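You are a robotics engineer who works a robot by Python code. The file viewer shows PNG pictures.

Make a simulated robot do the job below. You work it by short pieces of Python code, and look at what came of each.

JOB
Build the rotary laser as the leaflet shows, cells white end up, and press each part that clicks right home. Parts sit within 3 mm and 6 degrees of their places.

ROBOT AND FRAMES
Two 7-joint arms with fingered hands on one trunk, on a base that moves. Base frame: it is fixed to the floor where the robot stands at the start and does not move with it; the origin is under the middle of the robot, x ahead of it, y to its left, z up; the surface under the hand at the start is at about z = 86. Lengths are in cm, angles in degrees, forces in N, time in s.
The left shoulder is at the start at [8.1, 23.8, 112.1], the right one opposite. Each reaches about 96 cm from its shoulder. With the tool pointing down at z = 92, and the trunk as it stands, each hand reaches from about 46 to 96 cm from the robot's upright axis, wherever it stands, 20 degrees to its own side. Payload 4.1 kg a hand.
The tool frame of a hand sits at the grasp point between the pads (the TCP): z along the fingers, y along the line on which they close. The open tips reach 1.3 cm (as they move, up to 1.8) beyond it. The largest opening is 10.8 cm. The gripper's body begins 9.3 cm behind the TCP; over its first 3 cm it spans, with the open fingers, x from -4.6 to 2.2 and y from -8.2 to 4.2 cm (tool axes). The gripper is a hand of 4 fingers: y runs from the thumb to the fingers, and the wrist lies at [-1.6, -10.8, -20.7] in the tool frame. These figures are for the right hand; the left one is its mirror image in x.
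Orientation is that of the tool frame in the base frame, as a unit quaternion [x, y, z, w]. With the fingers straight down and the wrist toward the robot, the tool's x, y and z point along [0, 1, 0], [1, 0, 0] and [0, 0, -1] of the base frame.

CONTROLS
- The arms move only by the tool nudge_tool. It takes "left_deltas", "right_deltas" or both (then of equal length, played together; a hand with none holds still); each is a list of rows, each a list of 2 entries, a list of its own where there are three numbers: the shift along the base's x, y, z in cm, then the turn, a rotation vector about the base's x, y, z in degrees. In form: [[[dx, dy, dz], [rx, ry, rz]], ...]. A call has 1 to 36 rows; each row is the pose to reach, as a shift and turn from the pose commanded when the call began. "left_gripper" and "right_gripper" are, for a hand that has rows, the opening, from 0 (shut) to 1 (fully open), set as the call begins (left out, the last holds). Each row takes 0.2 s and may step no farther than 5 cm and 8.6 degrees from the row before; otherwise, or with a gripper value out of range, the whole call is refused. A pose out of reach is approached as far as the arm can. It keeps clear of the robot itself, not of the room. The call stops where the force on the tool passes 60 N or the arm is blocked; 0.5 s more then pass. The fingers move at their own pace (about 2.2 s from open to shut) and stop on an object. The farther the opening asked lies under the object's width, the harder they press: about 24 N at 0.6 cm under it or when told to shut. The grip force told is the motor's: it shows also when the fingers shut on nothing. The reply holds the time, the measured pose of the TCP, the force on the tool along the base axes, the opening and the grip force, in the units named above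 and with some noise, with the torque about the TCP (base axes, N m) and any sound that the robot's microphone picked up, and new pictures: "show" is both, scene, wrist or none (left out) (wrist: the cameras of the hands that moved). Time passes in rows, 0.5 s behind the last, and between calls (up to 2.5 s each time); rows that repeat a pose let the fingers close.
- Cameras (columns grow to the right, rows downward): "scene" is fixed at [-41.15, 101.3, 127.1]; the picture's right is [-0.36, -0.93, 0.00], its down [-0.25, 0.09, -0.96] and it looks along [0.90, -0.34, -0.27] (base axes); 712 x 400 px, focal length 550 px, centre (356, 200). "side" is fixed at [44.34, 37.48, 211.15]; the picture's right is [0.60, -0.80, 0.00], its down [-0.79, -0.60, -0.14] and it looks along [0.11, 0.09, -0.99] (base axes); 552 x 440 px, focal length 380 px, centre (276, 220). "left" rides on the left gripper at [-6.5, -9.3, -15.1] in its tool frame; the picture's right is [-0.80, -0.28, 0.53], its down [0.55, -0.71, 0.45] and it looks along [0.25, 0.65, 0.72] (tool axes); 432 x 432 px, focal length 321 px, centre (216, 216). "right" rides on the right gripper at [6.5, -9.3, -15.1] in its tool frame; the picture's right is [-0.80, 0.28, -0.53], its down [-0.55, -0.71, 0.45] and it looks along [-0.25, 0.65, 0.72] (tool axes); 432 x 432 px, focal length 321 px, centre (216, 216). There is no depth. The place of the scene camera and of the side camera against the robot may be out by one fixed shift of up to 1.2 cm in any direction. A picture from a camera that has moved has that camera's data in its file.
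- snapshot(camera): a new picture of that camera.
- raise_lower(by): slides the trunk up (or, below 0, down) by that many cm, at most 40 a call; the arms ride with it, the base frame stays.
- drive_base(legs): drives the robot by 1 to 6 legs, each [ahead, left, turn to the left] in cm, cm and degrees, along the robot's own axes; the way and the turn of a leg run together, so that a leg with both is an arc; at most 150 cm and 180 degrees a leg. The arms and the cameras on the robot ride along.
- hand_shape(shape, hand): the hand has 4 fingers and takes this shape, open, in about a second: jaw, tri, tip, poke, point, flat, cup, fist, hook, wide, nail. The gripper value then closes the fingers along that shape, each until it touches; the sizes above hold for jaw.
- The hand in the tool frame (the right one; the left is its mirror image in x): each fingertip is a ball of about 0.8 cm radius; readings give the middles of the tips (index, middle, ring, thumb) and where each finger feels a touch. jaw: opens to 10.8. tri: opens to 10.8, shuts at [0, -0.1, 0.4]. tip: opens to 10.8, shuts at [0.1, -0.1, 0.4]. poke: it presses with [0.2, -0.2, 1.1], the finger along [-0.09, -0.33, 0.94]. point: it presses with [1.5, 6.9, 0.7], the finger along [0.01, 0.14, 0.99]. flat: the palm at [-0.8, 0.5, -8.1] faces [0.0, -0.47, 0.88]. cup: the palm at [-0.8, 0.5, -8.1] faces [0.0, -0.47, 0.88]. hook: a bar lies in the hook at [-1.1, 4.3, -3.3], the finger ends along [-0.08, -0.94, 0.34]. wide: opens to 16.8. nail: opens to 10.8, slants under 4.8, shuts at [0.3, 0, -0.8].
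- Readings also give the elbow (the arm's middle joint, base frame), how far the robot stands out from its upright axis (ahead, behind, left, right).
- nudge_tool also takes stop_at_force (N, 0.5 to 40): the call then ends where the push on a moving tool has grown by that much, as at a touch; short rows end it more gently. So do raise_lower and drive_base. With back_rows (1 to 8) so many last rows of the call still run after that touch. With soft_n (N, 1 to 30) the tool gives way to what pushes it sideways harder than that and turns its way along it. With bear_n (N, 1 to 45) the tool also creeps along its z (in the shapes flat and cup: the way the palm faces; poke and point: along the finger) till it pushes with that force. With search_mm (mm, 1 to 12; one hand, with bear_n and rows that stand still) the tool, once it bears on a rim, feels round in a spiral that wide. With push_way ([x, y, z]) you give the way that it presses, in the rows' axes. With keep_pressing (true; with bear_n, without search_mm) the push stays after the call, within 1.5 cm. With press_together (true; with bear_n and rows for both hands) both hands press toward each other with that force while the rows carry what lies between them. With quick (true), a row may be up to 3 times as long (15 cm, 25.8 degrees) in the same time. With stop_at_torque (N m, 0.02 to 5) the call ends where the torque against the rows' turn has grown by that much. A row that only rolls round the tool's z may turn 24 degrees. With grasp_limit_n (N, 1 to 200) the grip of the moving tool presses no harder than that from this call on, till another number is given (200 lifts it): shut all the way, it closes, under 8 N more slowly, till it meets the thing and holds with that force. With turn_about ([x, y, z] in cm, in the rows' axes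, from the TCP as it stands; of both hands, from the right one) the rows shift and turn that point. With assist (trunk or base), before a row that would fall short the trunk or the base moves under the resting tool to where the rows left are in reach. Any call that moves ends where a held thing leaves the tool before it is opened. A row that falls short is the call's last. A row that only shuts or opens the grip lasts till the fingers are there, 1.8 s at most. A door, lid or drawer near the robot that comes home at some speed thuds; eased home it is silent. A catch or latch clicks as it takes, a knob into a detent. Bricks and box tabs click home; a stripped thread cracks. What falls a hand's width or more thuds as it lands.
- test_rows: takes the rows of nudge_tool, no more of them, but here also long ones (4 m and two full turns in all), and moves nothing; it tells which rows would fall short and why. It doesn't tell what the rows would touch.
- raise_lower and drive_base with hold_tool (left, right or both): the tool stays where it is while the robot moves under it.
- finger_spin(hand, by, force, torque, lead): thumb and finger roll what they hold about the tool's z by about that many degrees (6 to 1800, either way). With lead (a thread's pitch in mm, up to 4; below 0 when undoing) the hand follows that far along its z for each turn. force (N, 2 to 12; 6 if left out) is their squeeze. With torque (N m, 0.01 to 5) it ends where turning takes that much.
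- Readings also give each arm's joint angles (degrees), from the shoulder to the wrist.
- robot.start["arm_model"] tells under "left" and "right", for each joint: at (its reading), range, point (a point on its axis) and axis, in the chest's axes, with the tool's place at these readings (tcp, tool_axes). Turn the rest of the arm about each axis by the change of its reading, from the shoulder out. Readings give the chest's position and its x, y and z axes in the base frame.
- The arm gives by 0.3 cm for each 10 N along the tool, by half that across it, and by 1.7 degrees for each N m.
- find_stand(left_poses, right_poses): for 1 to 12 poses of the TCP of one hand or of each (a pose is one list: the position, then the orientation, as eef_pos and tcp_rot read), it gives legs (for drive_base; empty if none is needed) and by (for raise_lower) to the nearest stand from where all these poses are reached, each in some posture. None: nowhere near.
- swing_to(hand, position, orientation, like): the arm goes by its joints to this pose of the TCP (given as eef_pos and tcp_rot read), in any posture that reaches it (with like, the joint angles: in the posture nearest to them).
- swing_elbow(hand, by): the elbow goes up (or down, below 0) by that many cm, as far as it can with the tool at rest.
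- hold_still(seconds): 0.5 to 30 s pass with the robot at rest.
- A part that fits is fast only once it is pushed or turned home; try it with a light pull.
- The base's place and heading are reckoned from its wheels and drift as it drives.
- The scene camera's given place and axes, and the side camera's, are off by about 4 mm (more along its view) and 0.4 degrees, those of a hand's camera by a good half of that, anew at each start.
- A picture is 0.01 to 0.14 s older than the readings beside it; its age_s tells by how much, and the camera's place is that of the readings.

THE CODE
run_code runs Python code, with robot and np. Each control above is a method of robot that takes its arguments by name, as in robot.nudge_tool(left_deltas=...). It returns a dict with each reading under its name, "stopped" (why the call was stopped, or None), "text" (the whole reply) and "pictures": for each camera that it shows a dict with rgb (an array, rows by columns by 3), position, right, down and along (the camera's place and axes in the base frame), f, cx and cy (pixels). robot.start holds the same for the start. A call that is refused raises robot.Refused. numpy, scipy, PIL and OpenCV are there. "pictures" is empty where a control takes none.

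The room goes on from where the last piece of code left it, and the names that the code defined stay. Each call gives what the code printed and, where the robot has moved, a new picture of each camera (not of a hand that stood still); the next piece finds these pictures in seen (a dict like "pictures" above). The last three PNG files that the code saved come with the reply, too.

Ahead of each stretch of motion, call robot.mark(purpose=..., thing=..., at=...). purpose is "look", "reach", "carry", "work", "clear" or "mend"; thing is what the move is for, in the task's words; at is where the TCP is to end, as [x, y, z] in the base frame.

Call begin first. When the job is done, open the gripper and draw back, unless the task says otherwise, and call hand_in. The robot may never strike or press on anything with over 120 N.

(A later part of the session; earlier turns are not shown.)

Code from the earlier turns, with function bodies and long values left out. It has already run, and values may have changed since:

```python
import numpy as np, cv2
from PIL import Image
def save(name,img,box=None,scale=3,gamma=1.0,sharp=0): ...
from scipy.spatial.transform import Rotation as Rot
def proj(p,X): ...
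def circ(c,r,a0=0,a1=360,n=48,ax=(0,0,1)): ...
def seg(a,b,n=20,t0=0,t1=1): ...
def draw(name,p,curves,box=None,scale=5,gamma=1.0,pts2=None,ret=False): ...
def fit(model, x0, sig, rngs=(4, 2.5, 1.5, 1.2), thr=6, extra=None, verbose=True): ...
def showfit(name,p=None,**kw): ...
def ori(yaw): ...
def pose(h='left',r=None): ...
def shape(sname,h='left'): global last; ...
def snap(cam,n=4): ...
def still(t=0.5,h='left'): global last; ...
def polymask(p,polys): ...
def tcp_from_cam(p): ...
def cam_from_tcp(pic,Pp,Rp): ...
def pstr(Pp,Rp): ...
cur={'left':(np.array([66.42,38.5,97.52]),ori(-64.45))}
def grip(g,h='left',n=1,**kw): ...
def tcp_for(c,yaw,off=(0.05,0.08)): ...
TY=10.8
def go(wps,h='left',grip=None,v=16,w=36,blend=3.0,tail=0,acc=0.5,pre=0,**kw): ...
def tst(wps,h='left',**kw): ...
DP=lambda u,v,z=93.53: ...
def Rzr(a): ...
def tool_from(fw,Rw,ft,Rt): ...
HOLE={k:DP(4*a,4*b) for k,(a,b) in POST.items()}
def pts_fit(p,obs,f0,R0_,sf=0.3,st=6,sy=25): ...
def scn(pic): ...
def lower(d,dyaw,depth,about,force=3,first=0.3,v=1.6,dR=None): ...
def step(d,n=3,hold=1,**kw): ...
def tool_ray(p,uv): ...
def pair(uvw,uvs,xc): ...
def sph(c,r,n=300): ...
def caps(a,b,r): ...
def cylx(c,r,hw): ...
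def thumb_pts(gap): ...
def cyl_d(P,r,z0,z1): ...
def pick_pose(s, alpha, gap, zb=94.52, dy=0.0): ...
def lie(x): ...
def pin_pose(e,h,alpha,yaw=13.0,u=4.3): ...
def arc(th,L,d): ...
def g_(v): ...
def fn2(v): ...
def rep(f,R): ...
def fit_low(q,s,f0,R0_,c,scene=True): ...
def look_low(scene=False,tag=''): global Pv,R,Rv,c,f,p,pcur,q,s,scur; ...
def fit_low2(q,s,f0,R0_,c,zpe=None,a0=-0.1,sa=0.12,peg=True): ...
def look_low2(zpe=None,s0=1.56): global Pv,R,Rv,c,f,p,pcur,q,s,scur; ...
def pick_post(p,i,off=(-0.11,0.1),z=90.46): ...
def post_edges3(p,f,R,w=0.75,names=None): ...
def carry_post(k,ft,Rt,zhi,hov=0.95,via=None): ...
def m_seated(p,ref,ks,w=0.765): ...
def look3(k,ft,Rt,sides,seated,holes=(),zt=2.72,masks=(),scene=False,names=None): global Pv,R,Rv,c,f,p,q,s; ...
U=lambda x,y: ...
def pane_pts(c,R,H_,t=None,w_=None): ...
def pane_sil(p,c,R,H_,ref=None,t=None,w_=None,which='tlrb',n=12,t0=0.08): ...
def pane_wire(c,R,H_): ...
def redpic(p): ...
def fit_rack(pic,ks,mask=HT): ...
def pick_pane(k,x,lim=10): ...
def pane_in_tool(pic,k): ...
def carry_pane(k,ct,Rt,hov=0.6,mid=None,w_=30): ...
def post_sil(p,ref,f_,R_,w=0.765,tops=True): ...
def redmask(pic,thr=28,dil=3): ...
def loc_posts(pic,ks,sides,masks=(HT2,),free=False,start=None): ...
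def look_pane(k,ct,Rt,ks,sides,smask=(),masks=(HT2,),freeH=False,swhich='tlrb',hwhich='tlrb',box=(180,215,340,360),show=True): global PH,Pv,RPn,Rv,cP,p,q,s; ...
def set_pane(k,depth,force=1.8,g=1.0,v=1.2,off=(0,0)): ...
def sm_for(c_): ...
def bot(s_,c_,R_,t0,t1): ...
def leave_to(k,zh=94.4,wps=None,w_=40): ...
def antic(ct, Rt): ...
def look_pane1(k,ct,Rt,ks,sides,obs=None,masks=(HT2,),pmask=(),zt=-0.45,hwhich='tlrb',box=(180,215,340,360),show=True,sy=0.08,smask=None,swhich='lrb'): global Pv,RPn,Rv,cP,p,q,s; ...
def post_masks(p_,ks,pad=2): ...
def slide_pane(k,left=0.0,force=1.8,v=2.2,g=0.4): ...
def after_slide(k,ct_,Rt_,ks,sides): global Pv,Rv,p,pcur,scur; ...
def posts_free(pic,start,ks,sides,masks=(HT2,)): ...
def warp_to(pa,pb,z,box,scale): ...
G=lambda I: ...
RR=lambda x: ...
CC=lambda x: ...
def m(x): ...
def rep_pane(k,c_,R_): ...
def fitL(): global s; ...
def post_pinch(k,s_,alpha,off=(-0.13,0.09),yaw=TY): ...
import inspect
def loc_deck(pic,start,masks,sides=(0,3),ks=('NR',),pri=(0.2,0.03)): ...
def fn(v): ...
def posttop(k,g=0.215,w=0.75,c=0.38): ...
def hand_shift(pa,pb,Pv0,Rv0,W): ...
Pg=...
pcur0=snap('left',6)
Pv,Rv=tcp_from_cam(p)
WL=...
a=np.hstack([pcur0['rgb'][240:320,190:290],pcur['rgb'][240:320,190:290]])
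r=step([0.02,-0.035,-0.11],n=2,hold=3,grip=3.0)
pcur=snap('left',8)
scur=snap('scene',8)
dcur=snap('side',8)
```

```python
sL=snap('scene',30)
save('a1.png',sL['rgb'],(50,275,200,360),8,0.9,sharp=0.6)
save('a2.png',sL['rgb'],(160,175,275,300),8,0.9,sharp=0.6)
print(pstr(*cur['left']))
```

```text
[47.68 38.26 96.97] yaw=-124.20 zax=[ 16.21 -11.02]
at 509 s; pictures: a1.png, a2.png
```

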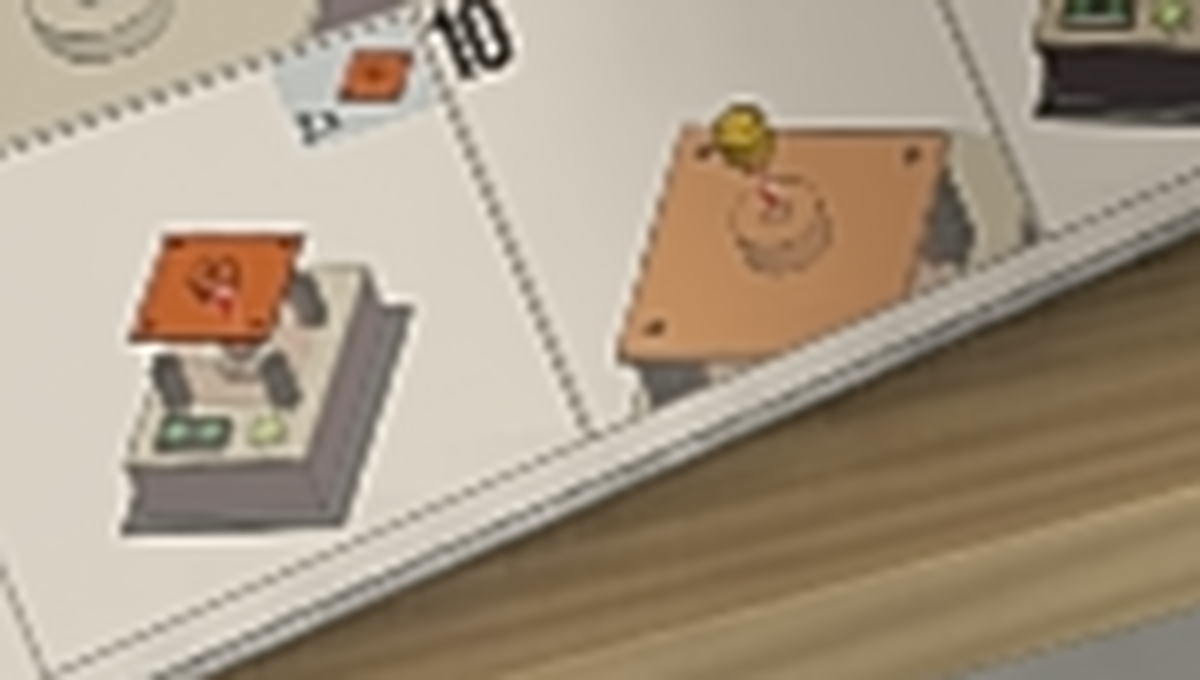

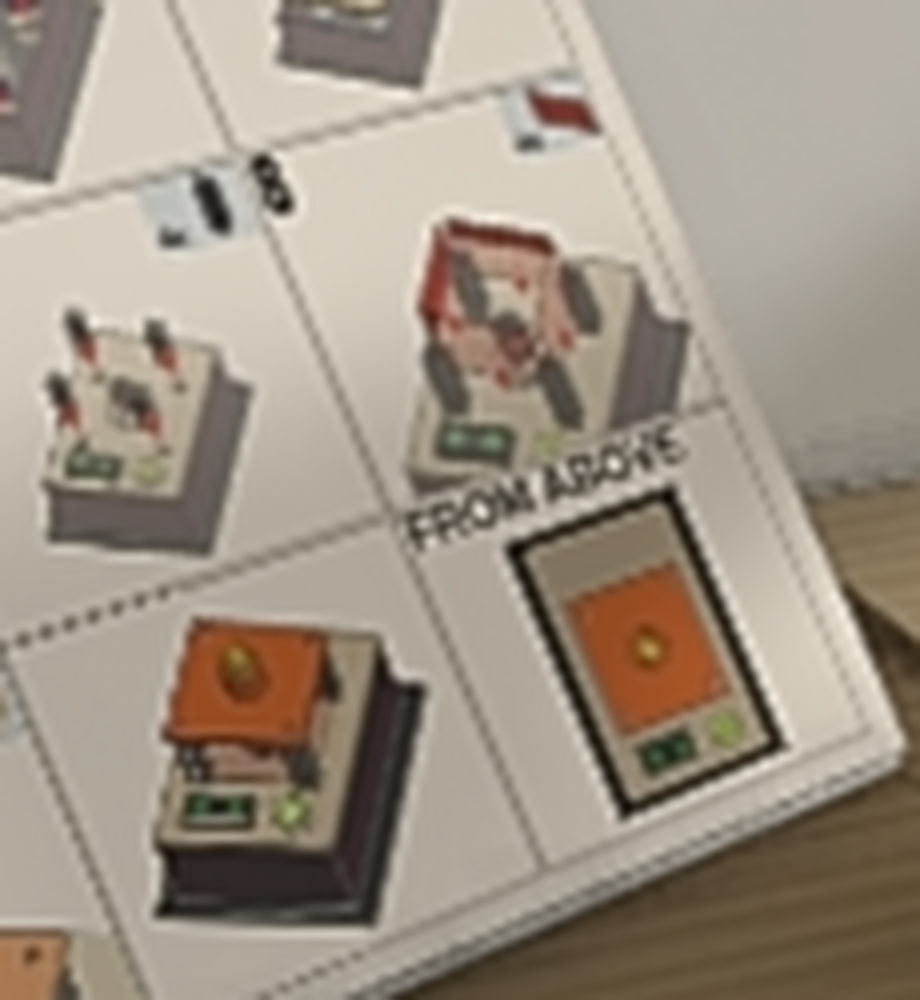

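```python
Pc,Rc=cur['left']
r=go([((Pc[0],Pc[1],100.2),None)],v=4,acc=0.6);print(r.get('heard'),r.get('left_touch'))
RC=np.array([69.43,53.62])
if not (r.get('heard') or r['stopped'] or r.get('left_touch')):
    robot.mark(purpose="reach",thing="orange roof",at=[69.43,53.62,88.9])
    wp=[((49.0,40.0,102.2),post_pinch('NL',3.4,-15,yaw=-110)[1]),((56,45.5,102.5),ori(-50)),((63.5,50.5,101.0),ori(10))]
    tst(wp+[((69.4,53.6,93),ori(22)),((69.4,53.6,88.9),None)])
    r=go(wp,v=12,w=40,blend=3,acc=0.6);print(r.get('heard'))
    shape('tri')
    r=go([((68.6,53.2,96.5),ori(22)),((69.43,53.62,92.0),None)],grip=4.6,v=7,blend=2.0,acc=0.5,tail=2);print(r.get('heard'),r['left_fingertips'])
    pcur=snap('left',6);save('a1.png',pcur['rgb'],None,2.4,0.8)
```

```text
t=510.8 stop=None pos=[ 47.48  38.22 100.28] yaw=-123.96 z_axis=[ 16.4 -10.8] F=[0.8, -0.2, -0.3] T=[0.03, 0.02, -0.02] gap=2.79 grip=0.1
   | left joints allow a turn about the tool's z of: [120.0, -70.0]
None None
23 every row is in reach
t=515.3 stop=None pos=[ 63.37  50.46 100.93] yaw=10.23 z_axis=[ 0.03 -0.32] F=[-0.4, 0.5, -0.1] T=[-0.01, 0.01, -0.02] gap=2.79 grip=0.0
   | left joints allow a turn about the tool's z of: [190.0, -140.0]
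None
t=516.2 stop=None pos=[ 63.36  50.46 100.92] yaw=10.14 z_axis=[-0.06 -0.25] F=[0.5, -0.4, -0.3] T=[-0.01, 0.0, 0.01] gap=10.25 grip=0.1
[[-0.85, 6.07, 0.51], [0.97, 5.57, 0.41], [2.71, -0.68, -5.99], [0.67, -5.99, 0.18]]
t=519.3 stop=None pos=[69.39 53.39 91.82] yaw=21.86 z_axis=[-0.13 -0.19] F=[-0.4, -0.4, 0.3] T=[0.01, -0.02, 0.02] gap=4.61 grip=0.0
   | left_mean force: [-0.02, -0.58, -0.05]
   | left joints allow a turn about the tool's z of: [30.0, -100.0]
None [[-0.9, 3.1, 0.43], [0.93, 3.12, 0.42], [2.71, -0.68, -5.99], [0.24, -3.18, 0.35]]
at 519 s; pictures: scene, left, side, a1.png
```

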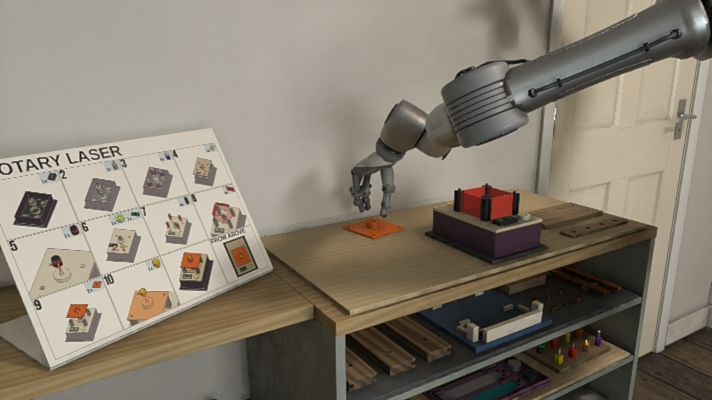

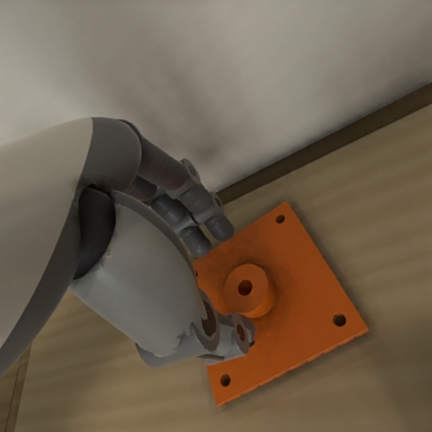

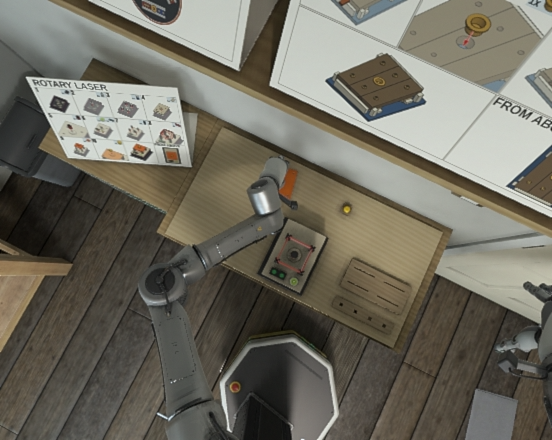

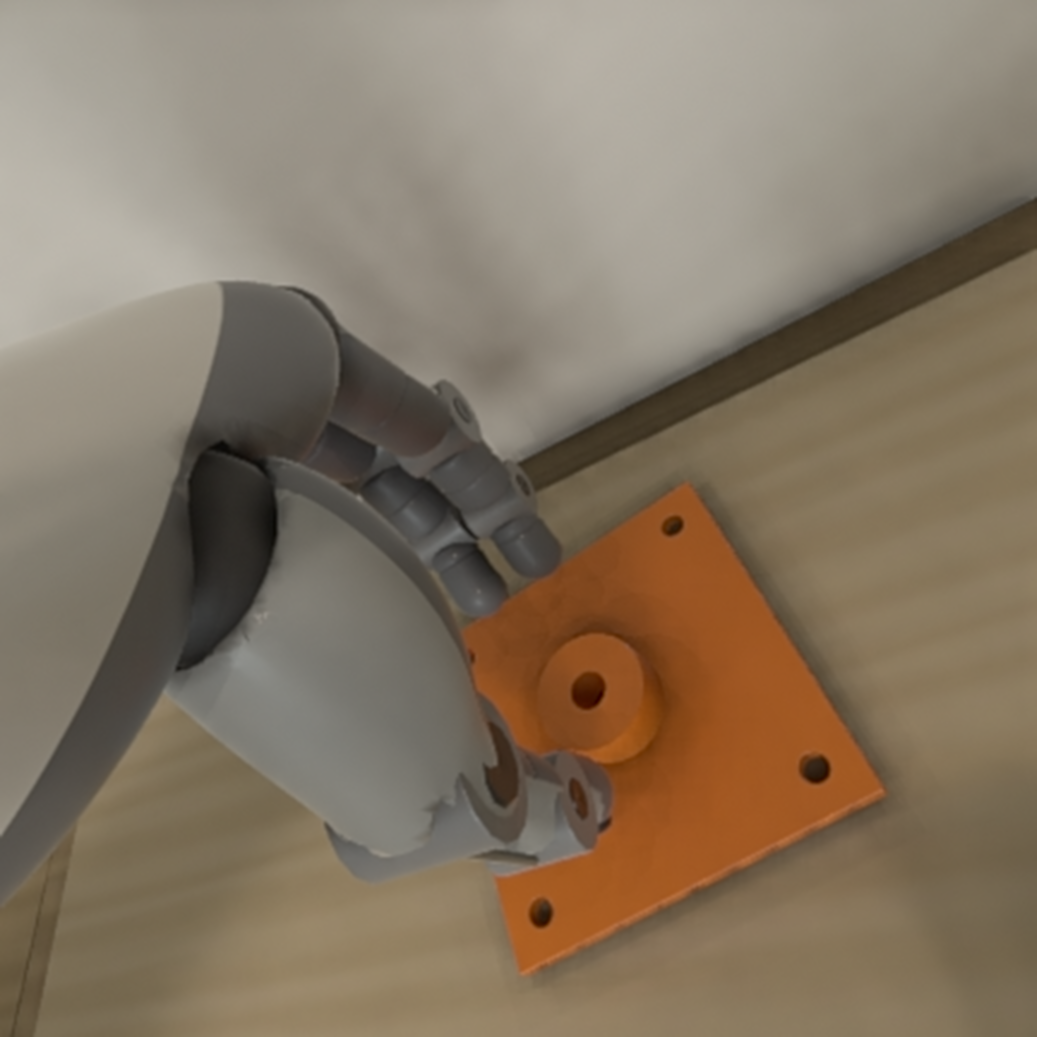

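```python
HR=[(0,140),(95,115),(135,122),(150,140),(190,155),(200,170),(222,195),(237,228),(228,244),(212,243),(213,255),(196,259),(200,285),(216,311),(244,310),(257,325),(256,345),(247,358),(207,367),(150,370),(135,345),(72,292),(0,375)]
q=polymask(cam_from_tcp(pcur,cur['left'][0],pose()[1]),[HR])
def roof_model(q,c,R,D,ref,sides=(0,1,2,3),holes=((1,1),(1,-1),(-1,1),(-1,-1)),boss=True,n=30):
    # c = middle of the plate's top
    F=lambda u,v,w=0:c+R.apply([u,v,w]);cl=ref[1].inv().apply(q['position']-ref[0]);a=D['a'];o=[]
    beyond=[cl[0]>a,cl[1]>a,cl[0]<-a,cl[1]<-a]
    ends=[((a,-a),(a,a)),((a,a),(-a,a)),((-a,a),(-a,-a)),((-a,-a),(a,-a))]
    for i in sides:
        w=-D['t'] if beyond[i] else 0
        o.append((q,seg(F(*ends[i][0],w),F(*ends[i][1],w),n,0.04,0.96)))
    ax=R.apply([0,0,1])
    for su,sv in holes: o.append((q,circ(F(4*su,4*sv),D['rh'],0,345,24,ax=ax)))
    if boss:
        o.append((q,circ(F(0,0,D['h']),D['rc'],0,345,24,ax=ax)))
        o.append((q,circ(F(0,0,D['h']),D['rb'],0,354,60,ax=ax)))
    return o
RD=dict(a=4.95,t=0.5,rh=0.33,h=1.5,rc=0.47,rb=1.5)
def m(x): return roof_model(q,np.array([x['x'],x['y'],x['z']]),Rzr(x['w'])*Rot.from_rotvec(np.radians([x['ta'],x['tb'],0])),x,(np.r_[RC,87.5],Rzr(22)))
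obs=[((4,-4,0),np.array([672,525])/2.4),((-4,-4,0),np.array([815,768])/2.4),((-4,4,0),np.array([541,912])/2.4),((0,0,1.5),np.array([588,690])/2.4)]
c0,R0_=pts_fit(q,obs,np.r_[RC,87.53],Rzr(22),sf=0.5,st=0.3,sy=5);print(c0,np.degrees(R0_.as_rotvec()))
x=fit(m,dict(x=c0[0],y=c0[1],z=c0[2],w=np.degrees(R0_.as_rotvec())[2],ta=0,tb=0,**RD),dict(x=.3,y=.3,z=.3,w=2,ta=.3,tb=.3,a=.2,t=.1,rh=.1,h=.2,rc=.1,rb=.2),rngs=(3,2,1.5,1.2),thr=3)
showfit('a.png',box=(185,190,380,415),scale=4.8,gamma=0.8)
```

```text
[ 0.3  0.2 -0.  -0.1  0.1  0.1 -0.4 -0.2]
[69.75 53.78 87.44] [ 0.03 -0.08 22.13]
x=69.746(0.006) y=53.780(0.009) z=87.448(0.019) w=22.121(0.052) ta=0.093(0.147) tb=-0.018(0.124) a=5.074(0.007) t=0.457(0.041) rh=0.344(0.003) h=1.419(0.013) rc=0.511(0.006) rb=1.595(0.005)
n 227 med|r| 0.1
a.png box (185, 190, 380, 415) scale 4.8
at 519 s; pictures: a.png
```

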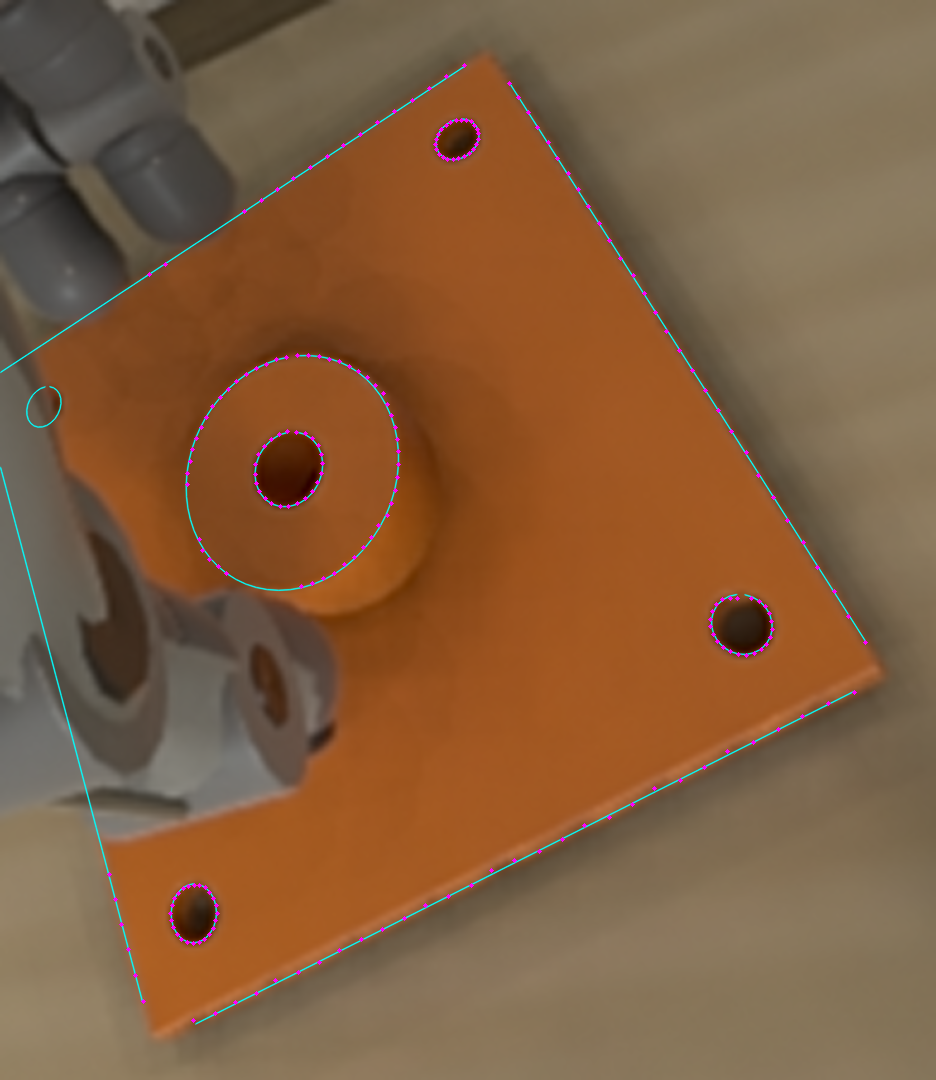

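```python
xr=x;RD={k:xr[k] for k in RD};qroof=q
tiles=[]
for nm in ['p108','p113','p114','p115','p121','p126','p127','p129','p130']:
    pp=globals()[nm]
    for k in ('FL','FR','NL','NR'):
        uv=proj(pp,(HOLE[k]+[0,0,4.75])[None])[0]
        if 20<uv[0]<412 and 20<uv[1]<412 and not ('mask' in pp and pp['mask'][int(uv[1]),int(uv[0])] and 0):
            u0,v0=int(uv[0]),int(uv[1]);t=np.asarray(pp['rgb'],float)[v0-14:v0+14,u0-14:u0+14]
            t=cv2.resize(np.float32(255*(t/255)**0.5),None,fx=6,fy=6,interpolation=cv2.INTER_LANCZOS4)
            t=np.clip(t,0,255).astype(np.uint8).copy();cv2.putText(t,nm+k,(2,12),0,0.4,(0,255,255));tiles.append(t)
n=7;tiles+=[np.zeros_like(tiles[0])]*(-len(tiles)%n)
Image.fromarray(np.vstack([np.hstack(tiles[i:i+n]) for i in range(0,len(tiles),n)])).save('a.png')
```

```text
at 519 s; pictures: a.png
```

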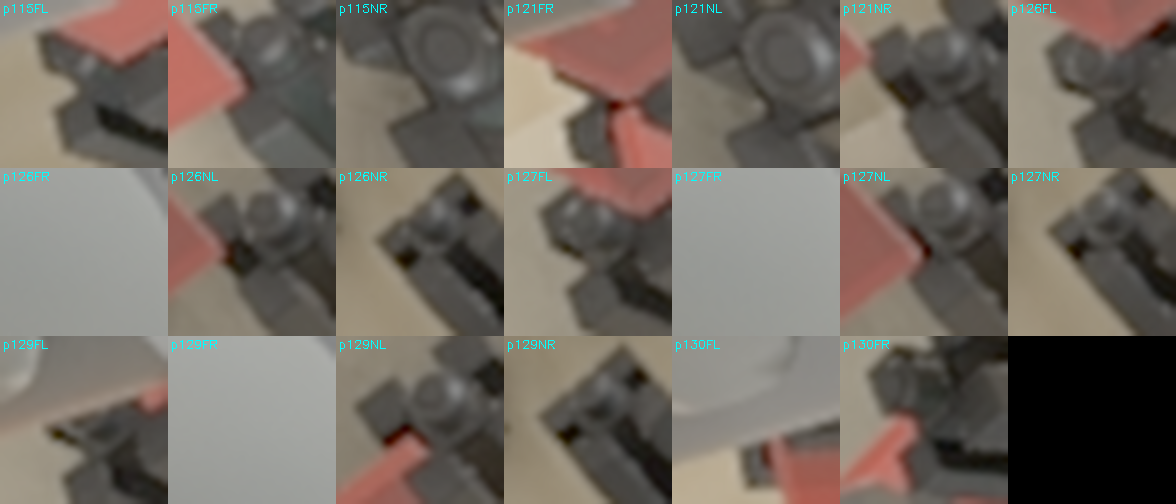

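```python
ims=[]
for nm,k in (('p115','NR'),('p121','NL'),('p130','FR')):
    pp=globals()[nm];uv=proj(pp,(HOLE[k]+[0,0,4.75])[None])[0].astype(int)
    cs=[circ(HOLE[k]+[0,0,5.02],0.17),circ(HOLE[k]+[0,0,4.85],0.32),circ(HOLE[k]+[0,0,4.52],0.32)]
    b=(uv[0]-15,uv[1]-15,uv[0]+15,uv[1]+15)
    ims.append(np.vstack([draw('',pp,[],box=b,scale=14,gamma=0.45,ret=True),draw('',pp,cs,box=b,scale=14,gamma=0.45,ret=True)]))
    print(np.linalg.norm(pp['position']-HOLE[k]-[0,0,4.8]))
Image.fromarray(np.hstack(ims)).save('a.png')
```

```text
19.370983514373062
19.03095913955164
19.966911440208268
at 519 s; pictures: a.png
```

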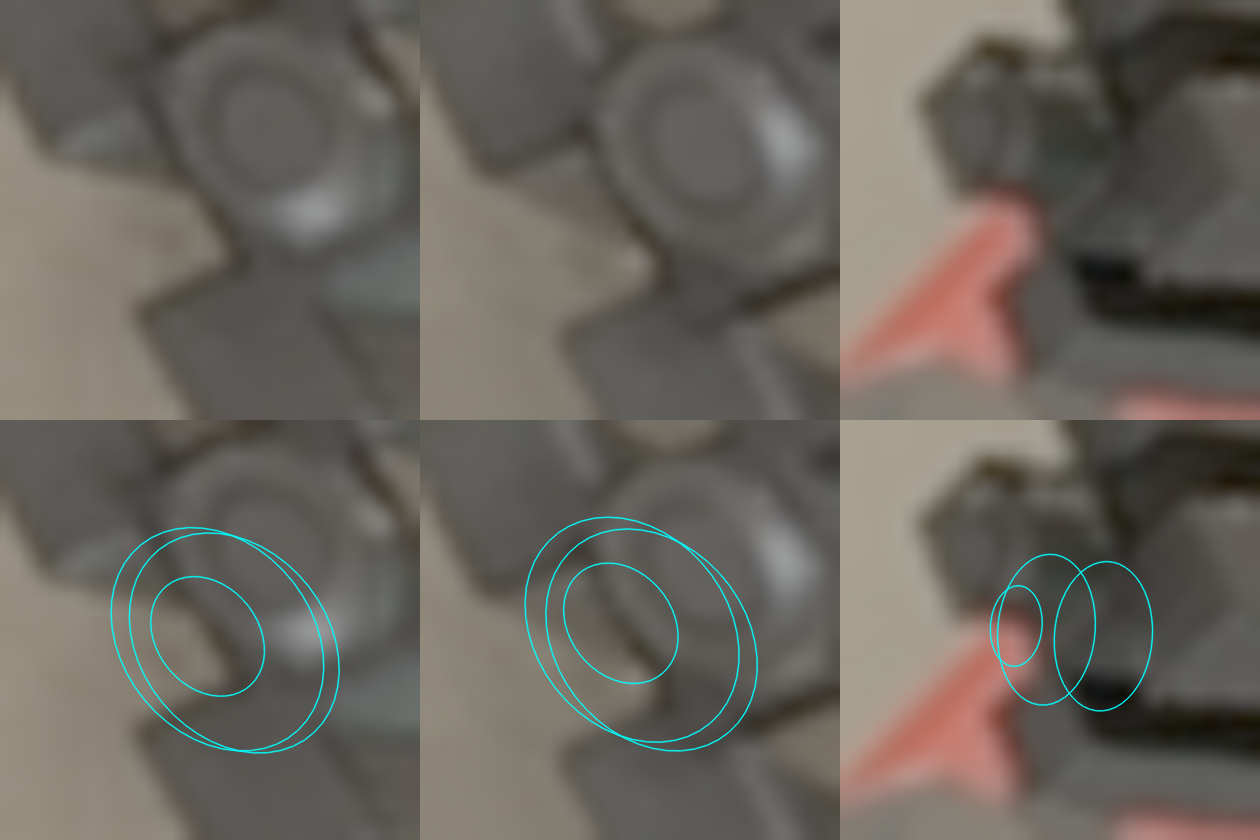

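```python
T=tcp_for([xr['x'],xr['y'],xr['z']+1.38],22.1,off=(0.05,0.12))
robot.mark(purpose="reach",thing="orange roof",at=[float(t) for t in T])
r=go([(np.r_[T[:2],90.8],ori(22.1)),(T,None)],v=2.5,blend=0.5,acc=0.4,stop_at_force=2.5,tail=1);print(r.get('heard'),r.get('left_touch'),r['stopped'])
pcur=snap('left',6)
def roof_in_tool(pic,c0,R0_,mask,st=(0.3,0.3),show=True,**kw):
    q=polymask(cam_from_tcp(pic,cur['left'][0],pose()[1]),[mask]);Pv,Rv=tcp_from_cam(q)
    g=lambda x:(np.array([x['x'],x['y'],x['z']]),Rot.from_rotvec(np.radians([x['ta'],x['tb'],x['w']]))*R0_)
    x=fit(lambda x:roof_model(q,*g(x),RD,(c0,R0_),**kw),dict(x=c0[0],y=c0[1],z=c0[2],w=0,ta=0,tb=0),dict(x=.3,y=.3,z=.3,w=3,ta=st[0],tb=st[1]),rngs=(5,3,2,1.5,1.2),thr=3)
    c,R=g(x);ct,Rt=Rv.inv().apply(c-Pv),Rv.inv()*R
    print('plate middle in tool',np.round(ct,3),'up',Rt.apply([0,0,57.3])[:2],'u axis',Rt.apply([57.3,0,0])[0])
    if show: showfit('a.png',box=(165,170,390,415),scale=4.4,gamma=0.8)
    return ct,Rt
ct,Rt=roof_in_tool(pcur,np.array([xr['x'],xr['y'],xr['z']]),Rzr(xr['w']),HR)
```

```text
t=521.5 stop=None pos=[69.47 53.59 88.8 ] yaw=21.86 z_axis=[-0.06 -0.09] F=[-0.6, -0.3, 0.0] T=[-0.02, -0.03, -0.02] gap=4.61 grip=0.2
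   | left joints allow a turn about the tool's z of: [30.0, -90.0]
None None None
x=69.781(0.004) y=53.765(0.005) z=87.444(0.009) w=0.011(0.046) ta=0.104(0.130) tb=-0.055(0.076)
n 213 med|r| 0.09
plate middle in tool [0.03 0.15 1.38] up [-0.14 -0.18] u axis 0.27540633279226545
a.png box (165, 170, 390, 415) scale 4.4
at 522 s; pictures: scene, left, side, a.png
```

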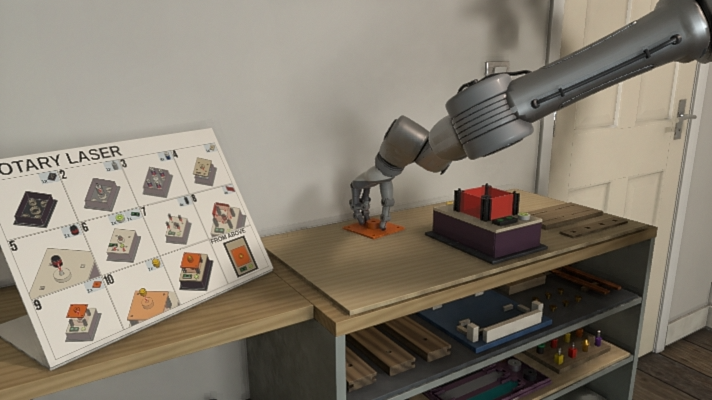

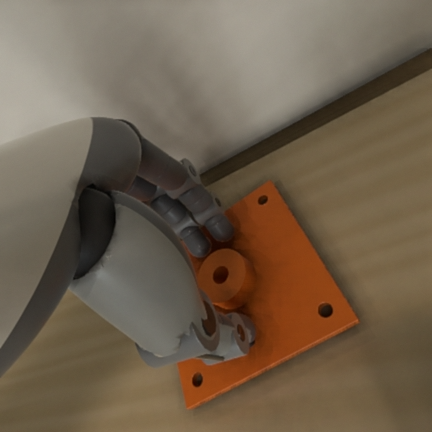

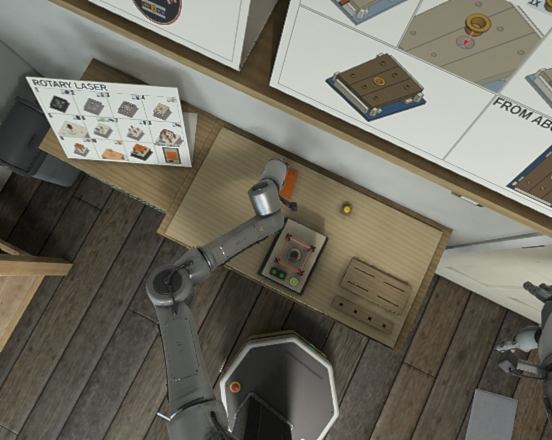

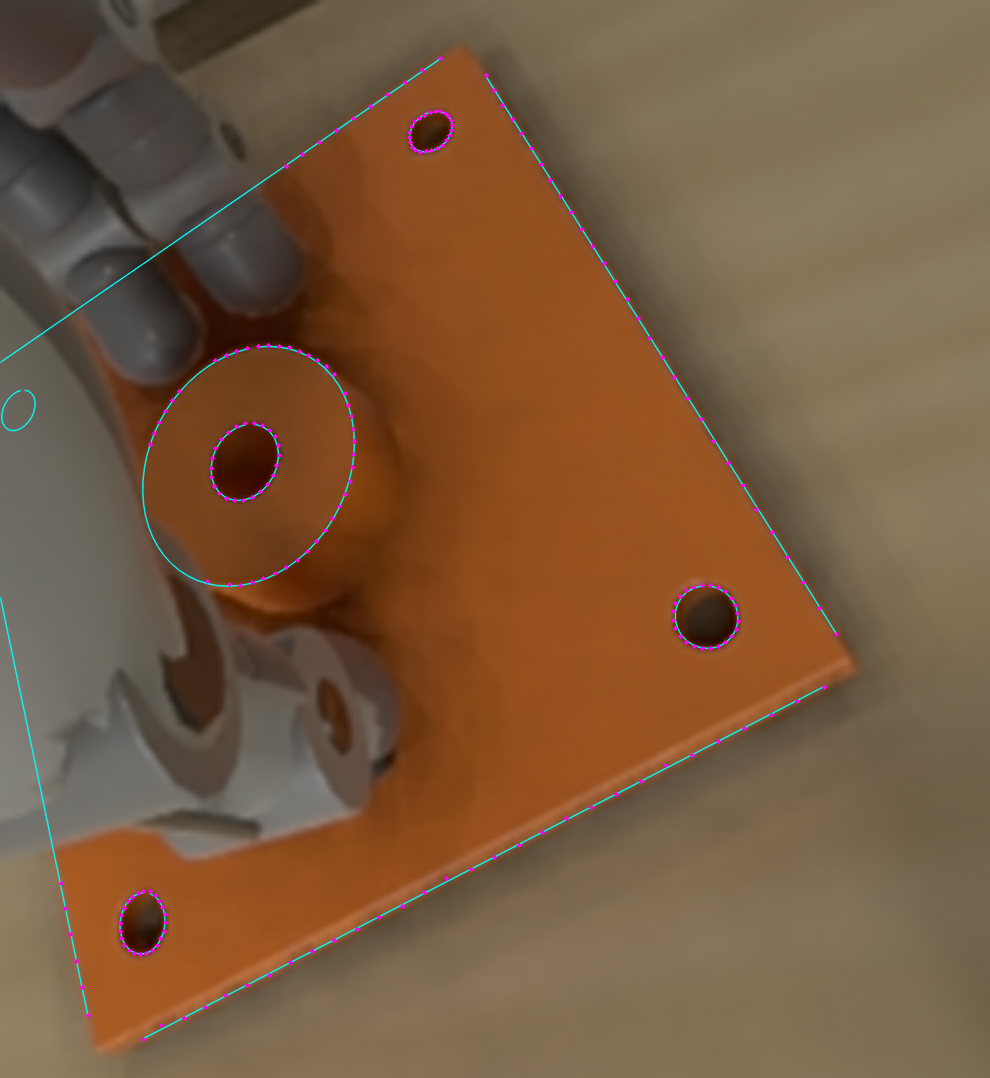

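```python
r=grip(0.0,n=3,grasp_limit_n=5.0);print(r.get('heard'))
pcur=snap('left',6)
save('b.png',pcur['rgb'],(165,170,390,415),4.4,0.8)
HR2=[(0,140),(95,115),(135,122),(150,140),(190,155),(200,170),(222,198),(238,235),(240,248),(228,254),(212,262),(197,270),(203,288),(216,303),(243,300),(256,318),(255,338),(246,348),(203,356),(150,362),(135,340),(72,292),(0,375)]
Pv,Rv=cur['left'][0],pose()[1]
ct,Rt=roof_in_tool(pcur,Pv+Rv.apply(ct),Rv*Rt,HR2,st=(1,1))
```

```text
t=523.0 stop=None pos=[69.46 53.58 88.78] yaw=21.86 z_axis=[-0.13 -0.19] F=[-0.1, -0.3, 1.3] T=[0.02, -0.02, 0.0] gap=2.52 grip=5.1
   | left_mean force: [-0.04, 0.0, 0.38]
   | left_touch: [[-0.72, 1.46, 0.45], [0.69, 1.4, 0.43], -, [0.02, -1.56, 0.35]]
   | left joints allow a turn about the tool's z of: [30.0, -90.0]
[[-0.88, 1.91, 0.36], [0.9, 1.93, 0.44], [2.71, -0.74, -6.31], [0.08, -2.16, 0.35]] [('left_touch', [[-0.72, 1.46, 0.45], [0.69, 1.4, 0.43], None, [0.02, -1.56, 0.35]])]
None
x=69.797(0.004) y=53.754(0.005) z=87.454(0.009) w=0.546(0.047) ta=0.066(0.152) tb=-0.034(0.083)
n 192 med|r| 0.1
plate middle in tool [0.01 0.16 1.37] up [-0.19 -0.24] u axis 0.8215556968600479
a.png box (165, 170, 390, 415) scale 4.4
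at 523 s; pictures: scene, left, side, b.png, a.png
```

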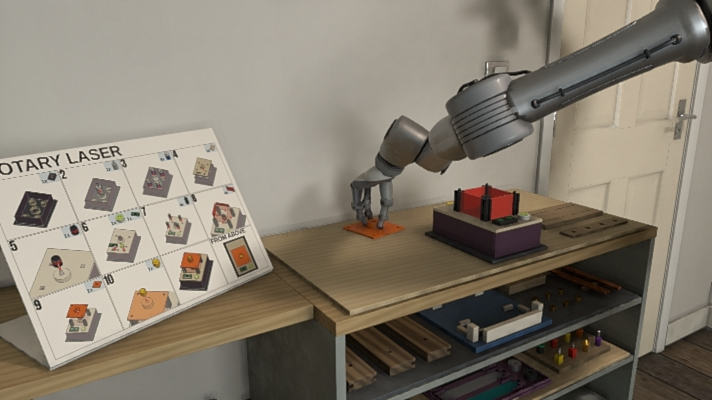

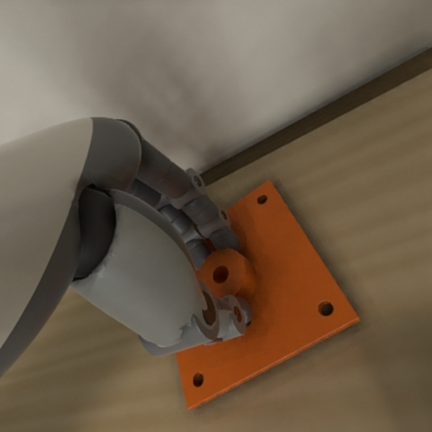

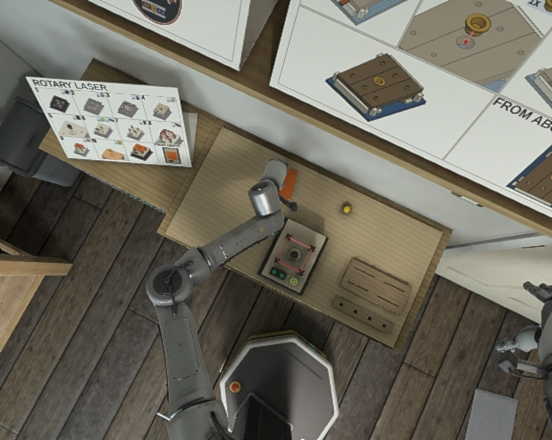

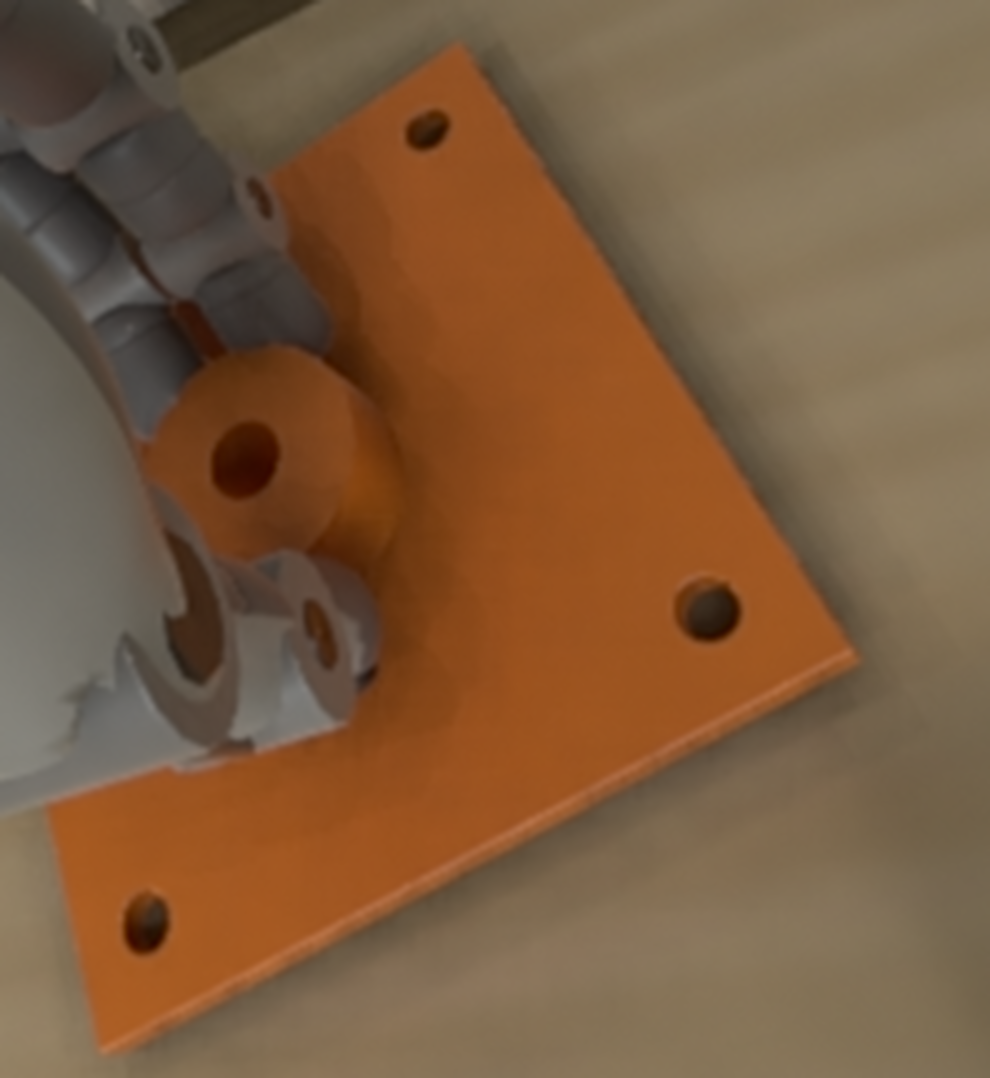

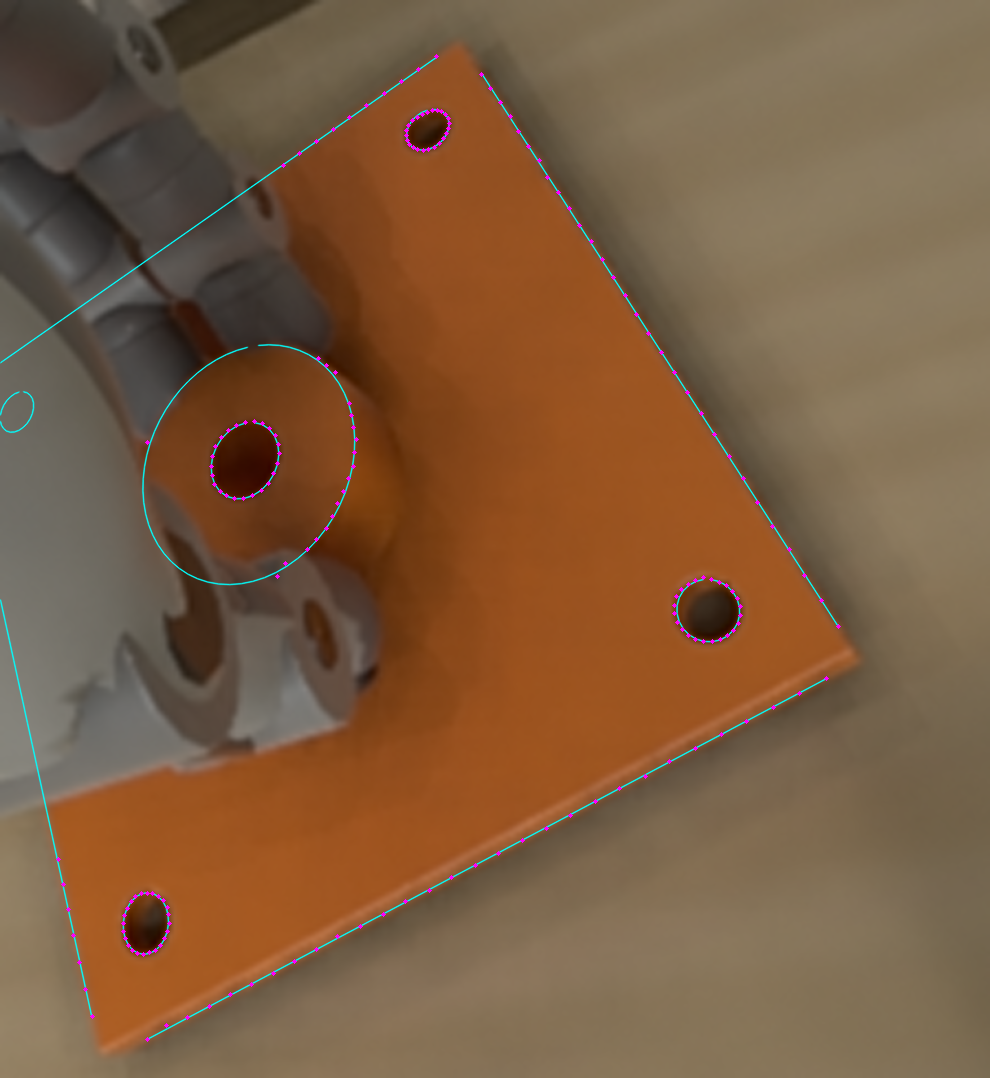

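```python
Pc,Rc=cur['left']
ZR=98.05+0.45
Ph,Rh=tool_from(DP(0,0,ZR+0.5+0.6),Rzr(TY),ct,Rt)
robot.mark(purpose="carry",thing="orange roof",at=[float(Ph[0]),float(Ph[1]),float(Ph[2]-1.1)])
r=go([(Pc+[0,0,1.3],None)],v=2.5,acc=0.4)
pcur=snap('left',3);Pv,Rv=cur['left'][0],pose()[1]
ct1,Rt1=roof_in_tool(pcur,Pv+Rv.apply(ct),Rv*Rt,HR2,st=(2,2),show=False)
if abs(ct1[2]-ct[2])<0.12 and (Rt1*Rt.inv()).magnitude()<np.radians(3):
    Ph,Rh=tool_from(DP(0,0,ZR+0.5+0.6),Rzr(TY),ct1,Rt1)
    wp=[((68.6,52.5,97.0),None),((63.5,47.0,103.0),Rh),((Ph[0]+0.5,Ph[1]+0.5,102.7),Rh),(Ph,None)]
    tst(wp)
    r=go(wp,v=10,w=25,blend=1.8,acc=0.7,tail=1);print(r.get('heard'),r.get('left_touch'))
    pcur=snap('left',8);scur=snap('scene',8)
    save('a1.png',pcur['rgb'],(130,130,432,432),3.4,0.7)
    save('a2.png',scur['rgb'],(440,150,540,230),10,0.7)
```

```text
t=524.3 stop=None pos=[69.58 53.52 90.05] yaw=21.86 z_axis=[-0.13 -0.19] F=[0.0, 0.7, 0.0] T=[-0.01, 0.03, -0.02] gap=2.5 grip=4.6
   | left_touch: [[-0.69, 1.29, 0.39], [0.76, 1.26, 0.41], -, [-0.01, -1.67, 0.37]]
   | left joints allow a turn about the tool's z of: [30.0, -100.0]
x=69.758(0.004) y=53.687(0.005) z=88.781(0.009) w=0.050(0.050) ta=-1.103(0.151) tb=0.417(0.083)
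n 194 med|r| 0.12
plate middle in tool [-0.04  0.1   1.35] up [0.68 0.56] u axis 0.8679647452171648
11 every row is in reach
t=528.7 stop=None pos=[ 52.24  34.99 100.81] yaw=9.98 z_axis=[0.34 0.76] F=[0.9, -0.5, -0.9] T=[0.02, 0.04, 0.01] gap=2.5 grip=4.5
   | left_touch: [[-0.8, 1.32, 0.44], [0.76, 1.21, 0.46], -, [-0.13, -1.61, 0.35]]
   | left joints allow a turn about the tool's z of: [250.0, -90.0]
None [[-0.8, 1.32, 0.44], [0.76, 1.21, 0.46], None, [-0.13, -1.61, 0.35]]
at 529 s; pictures: scene, left, side, a1.png, a2.png
```

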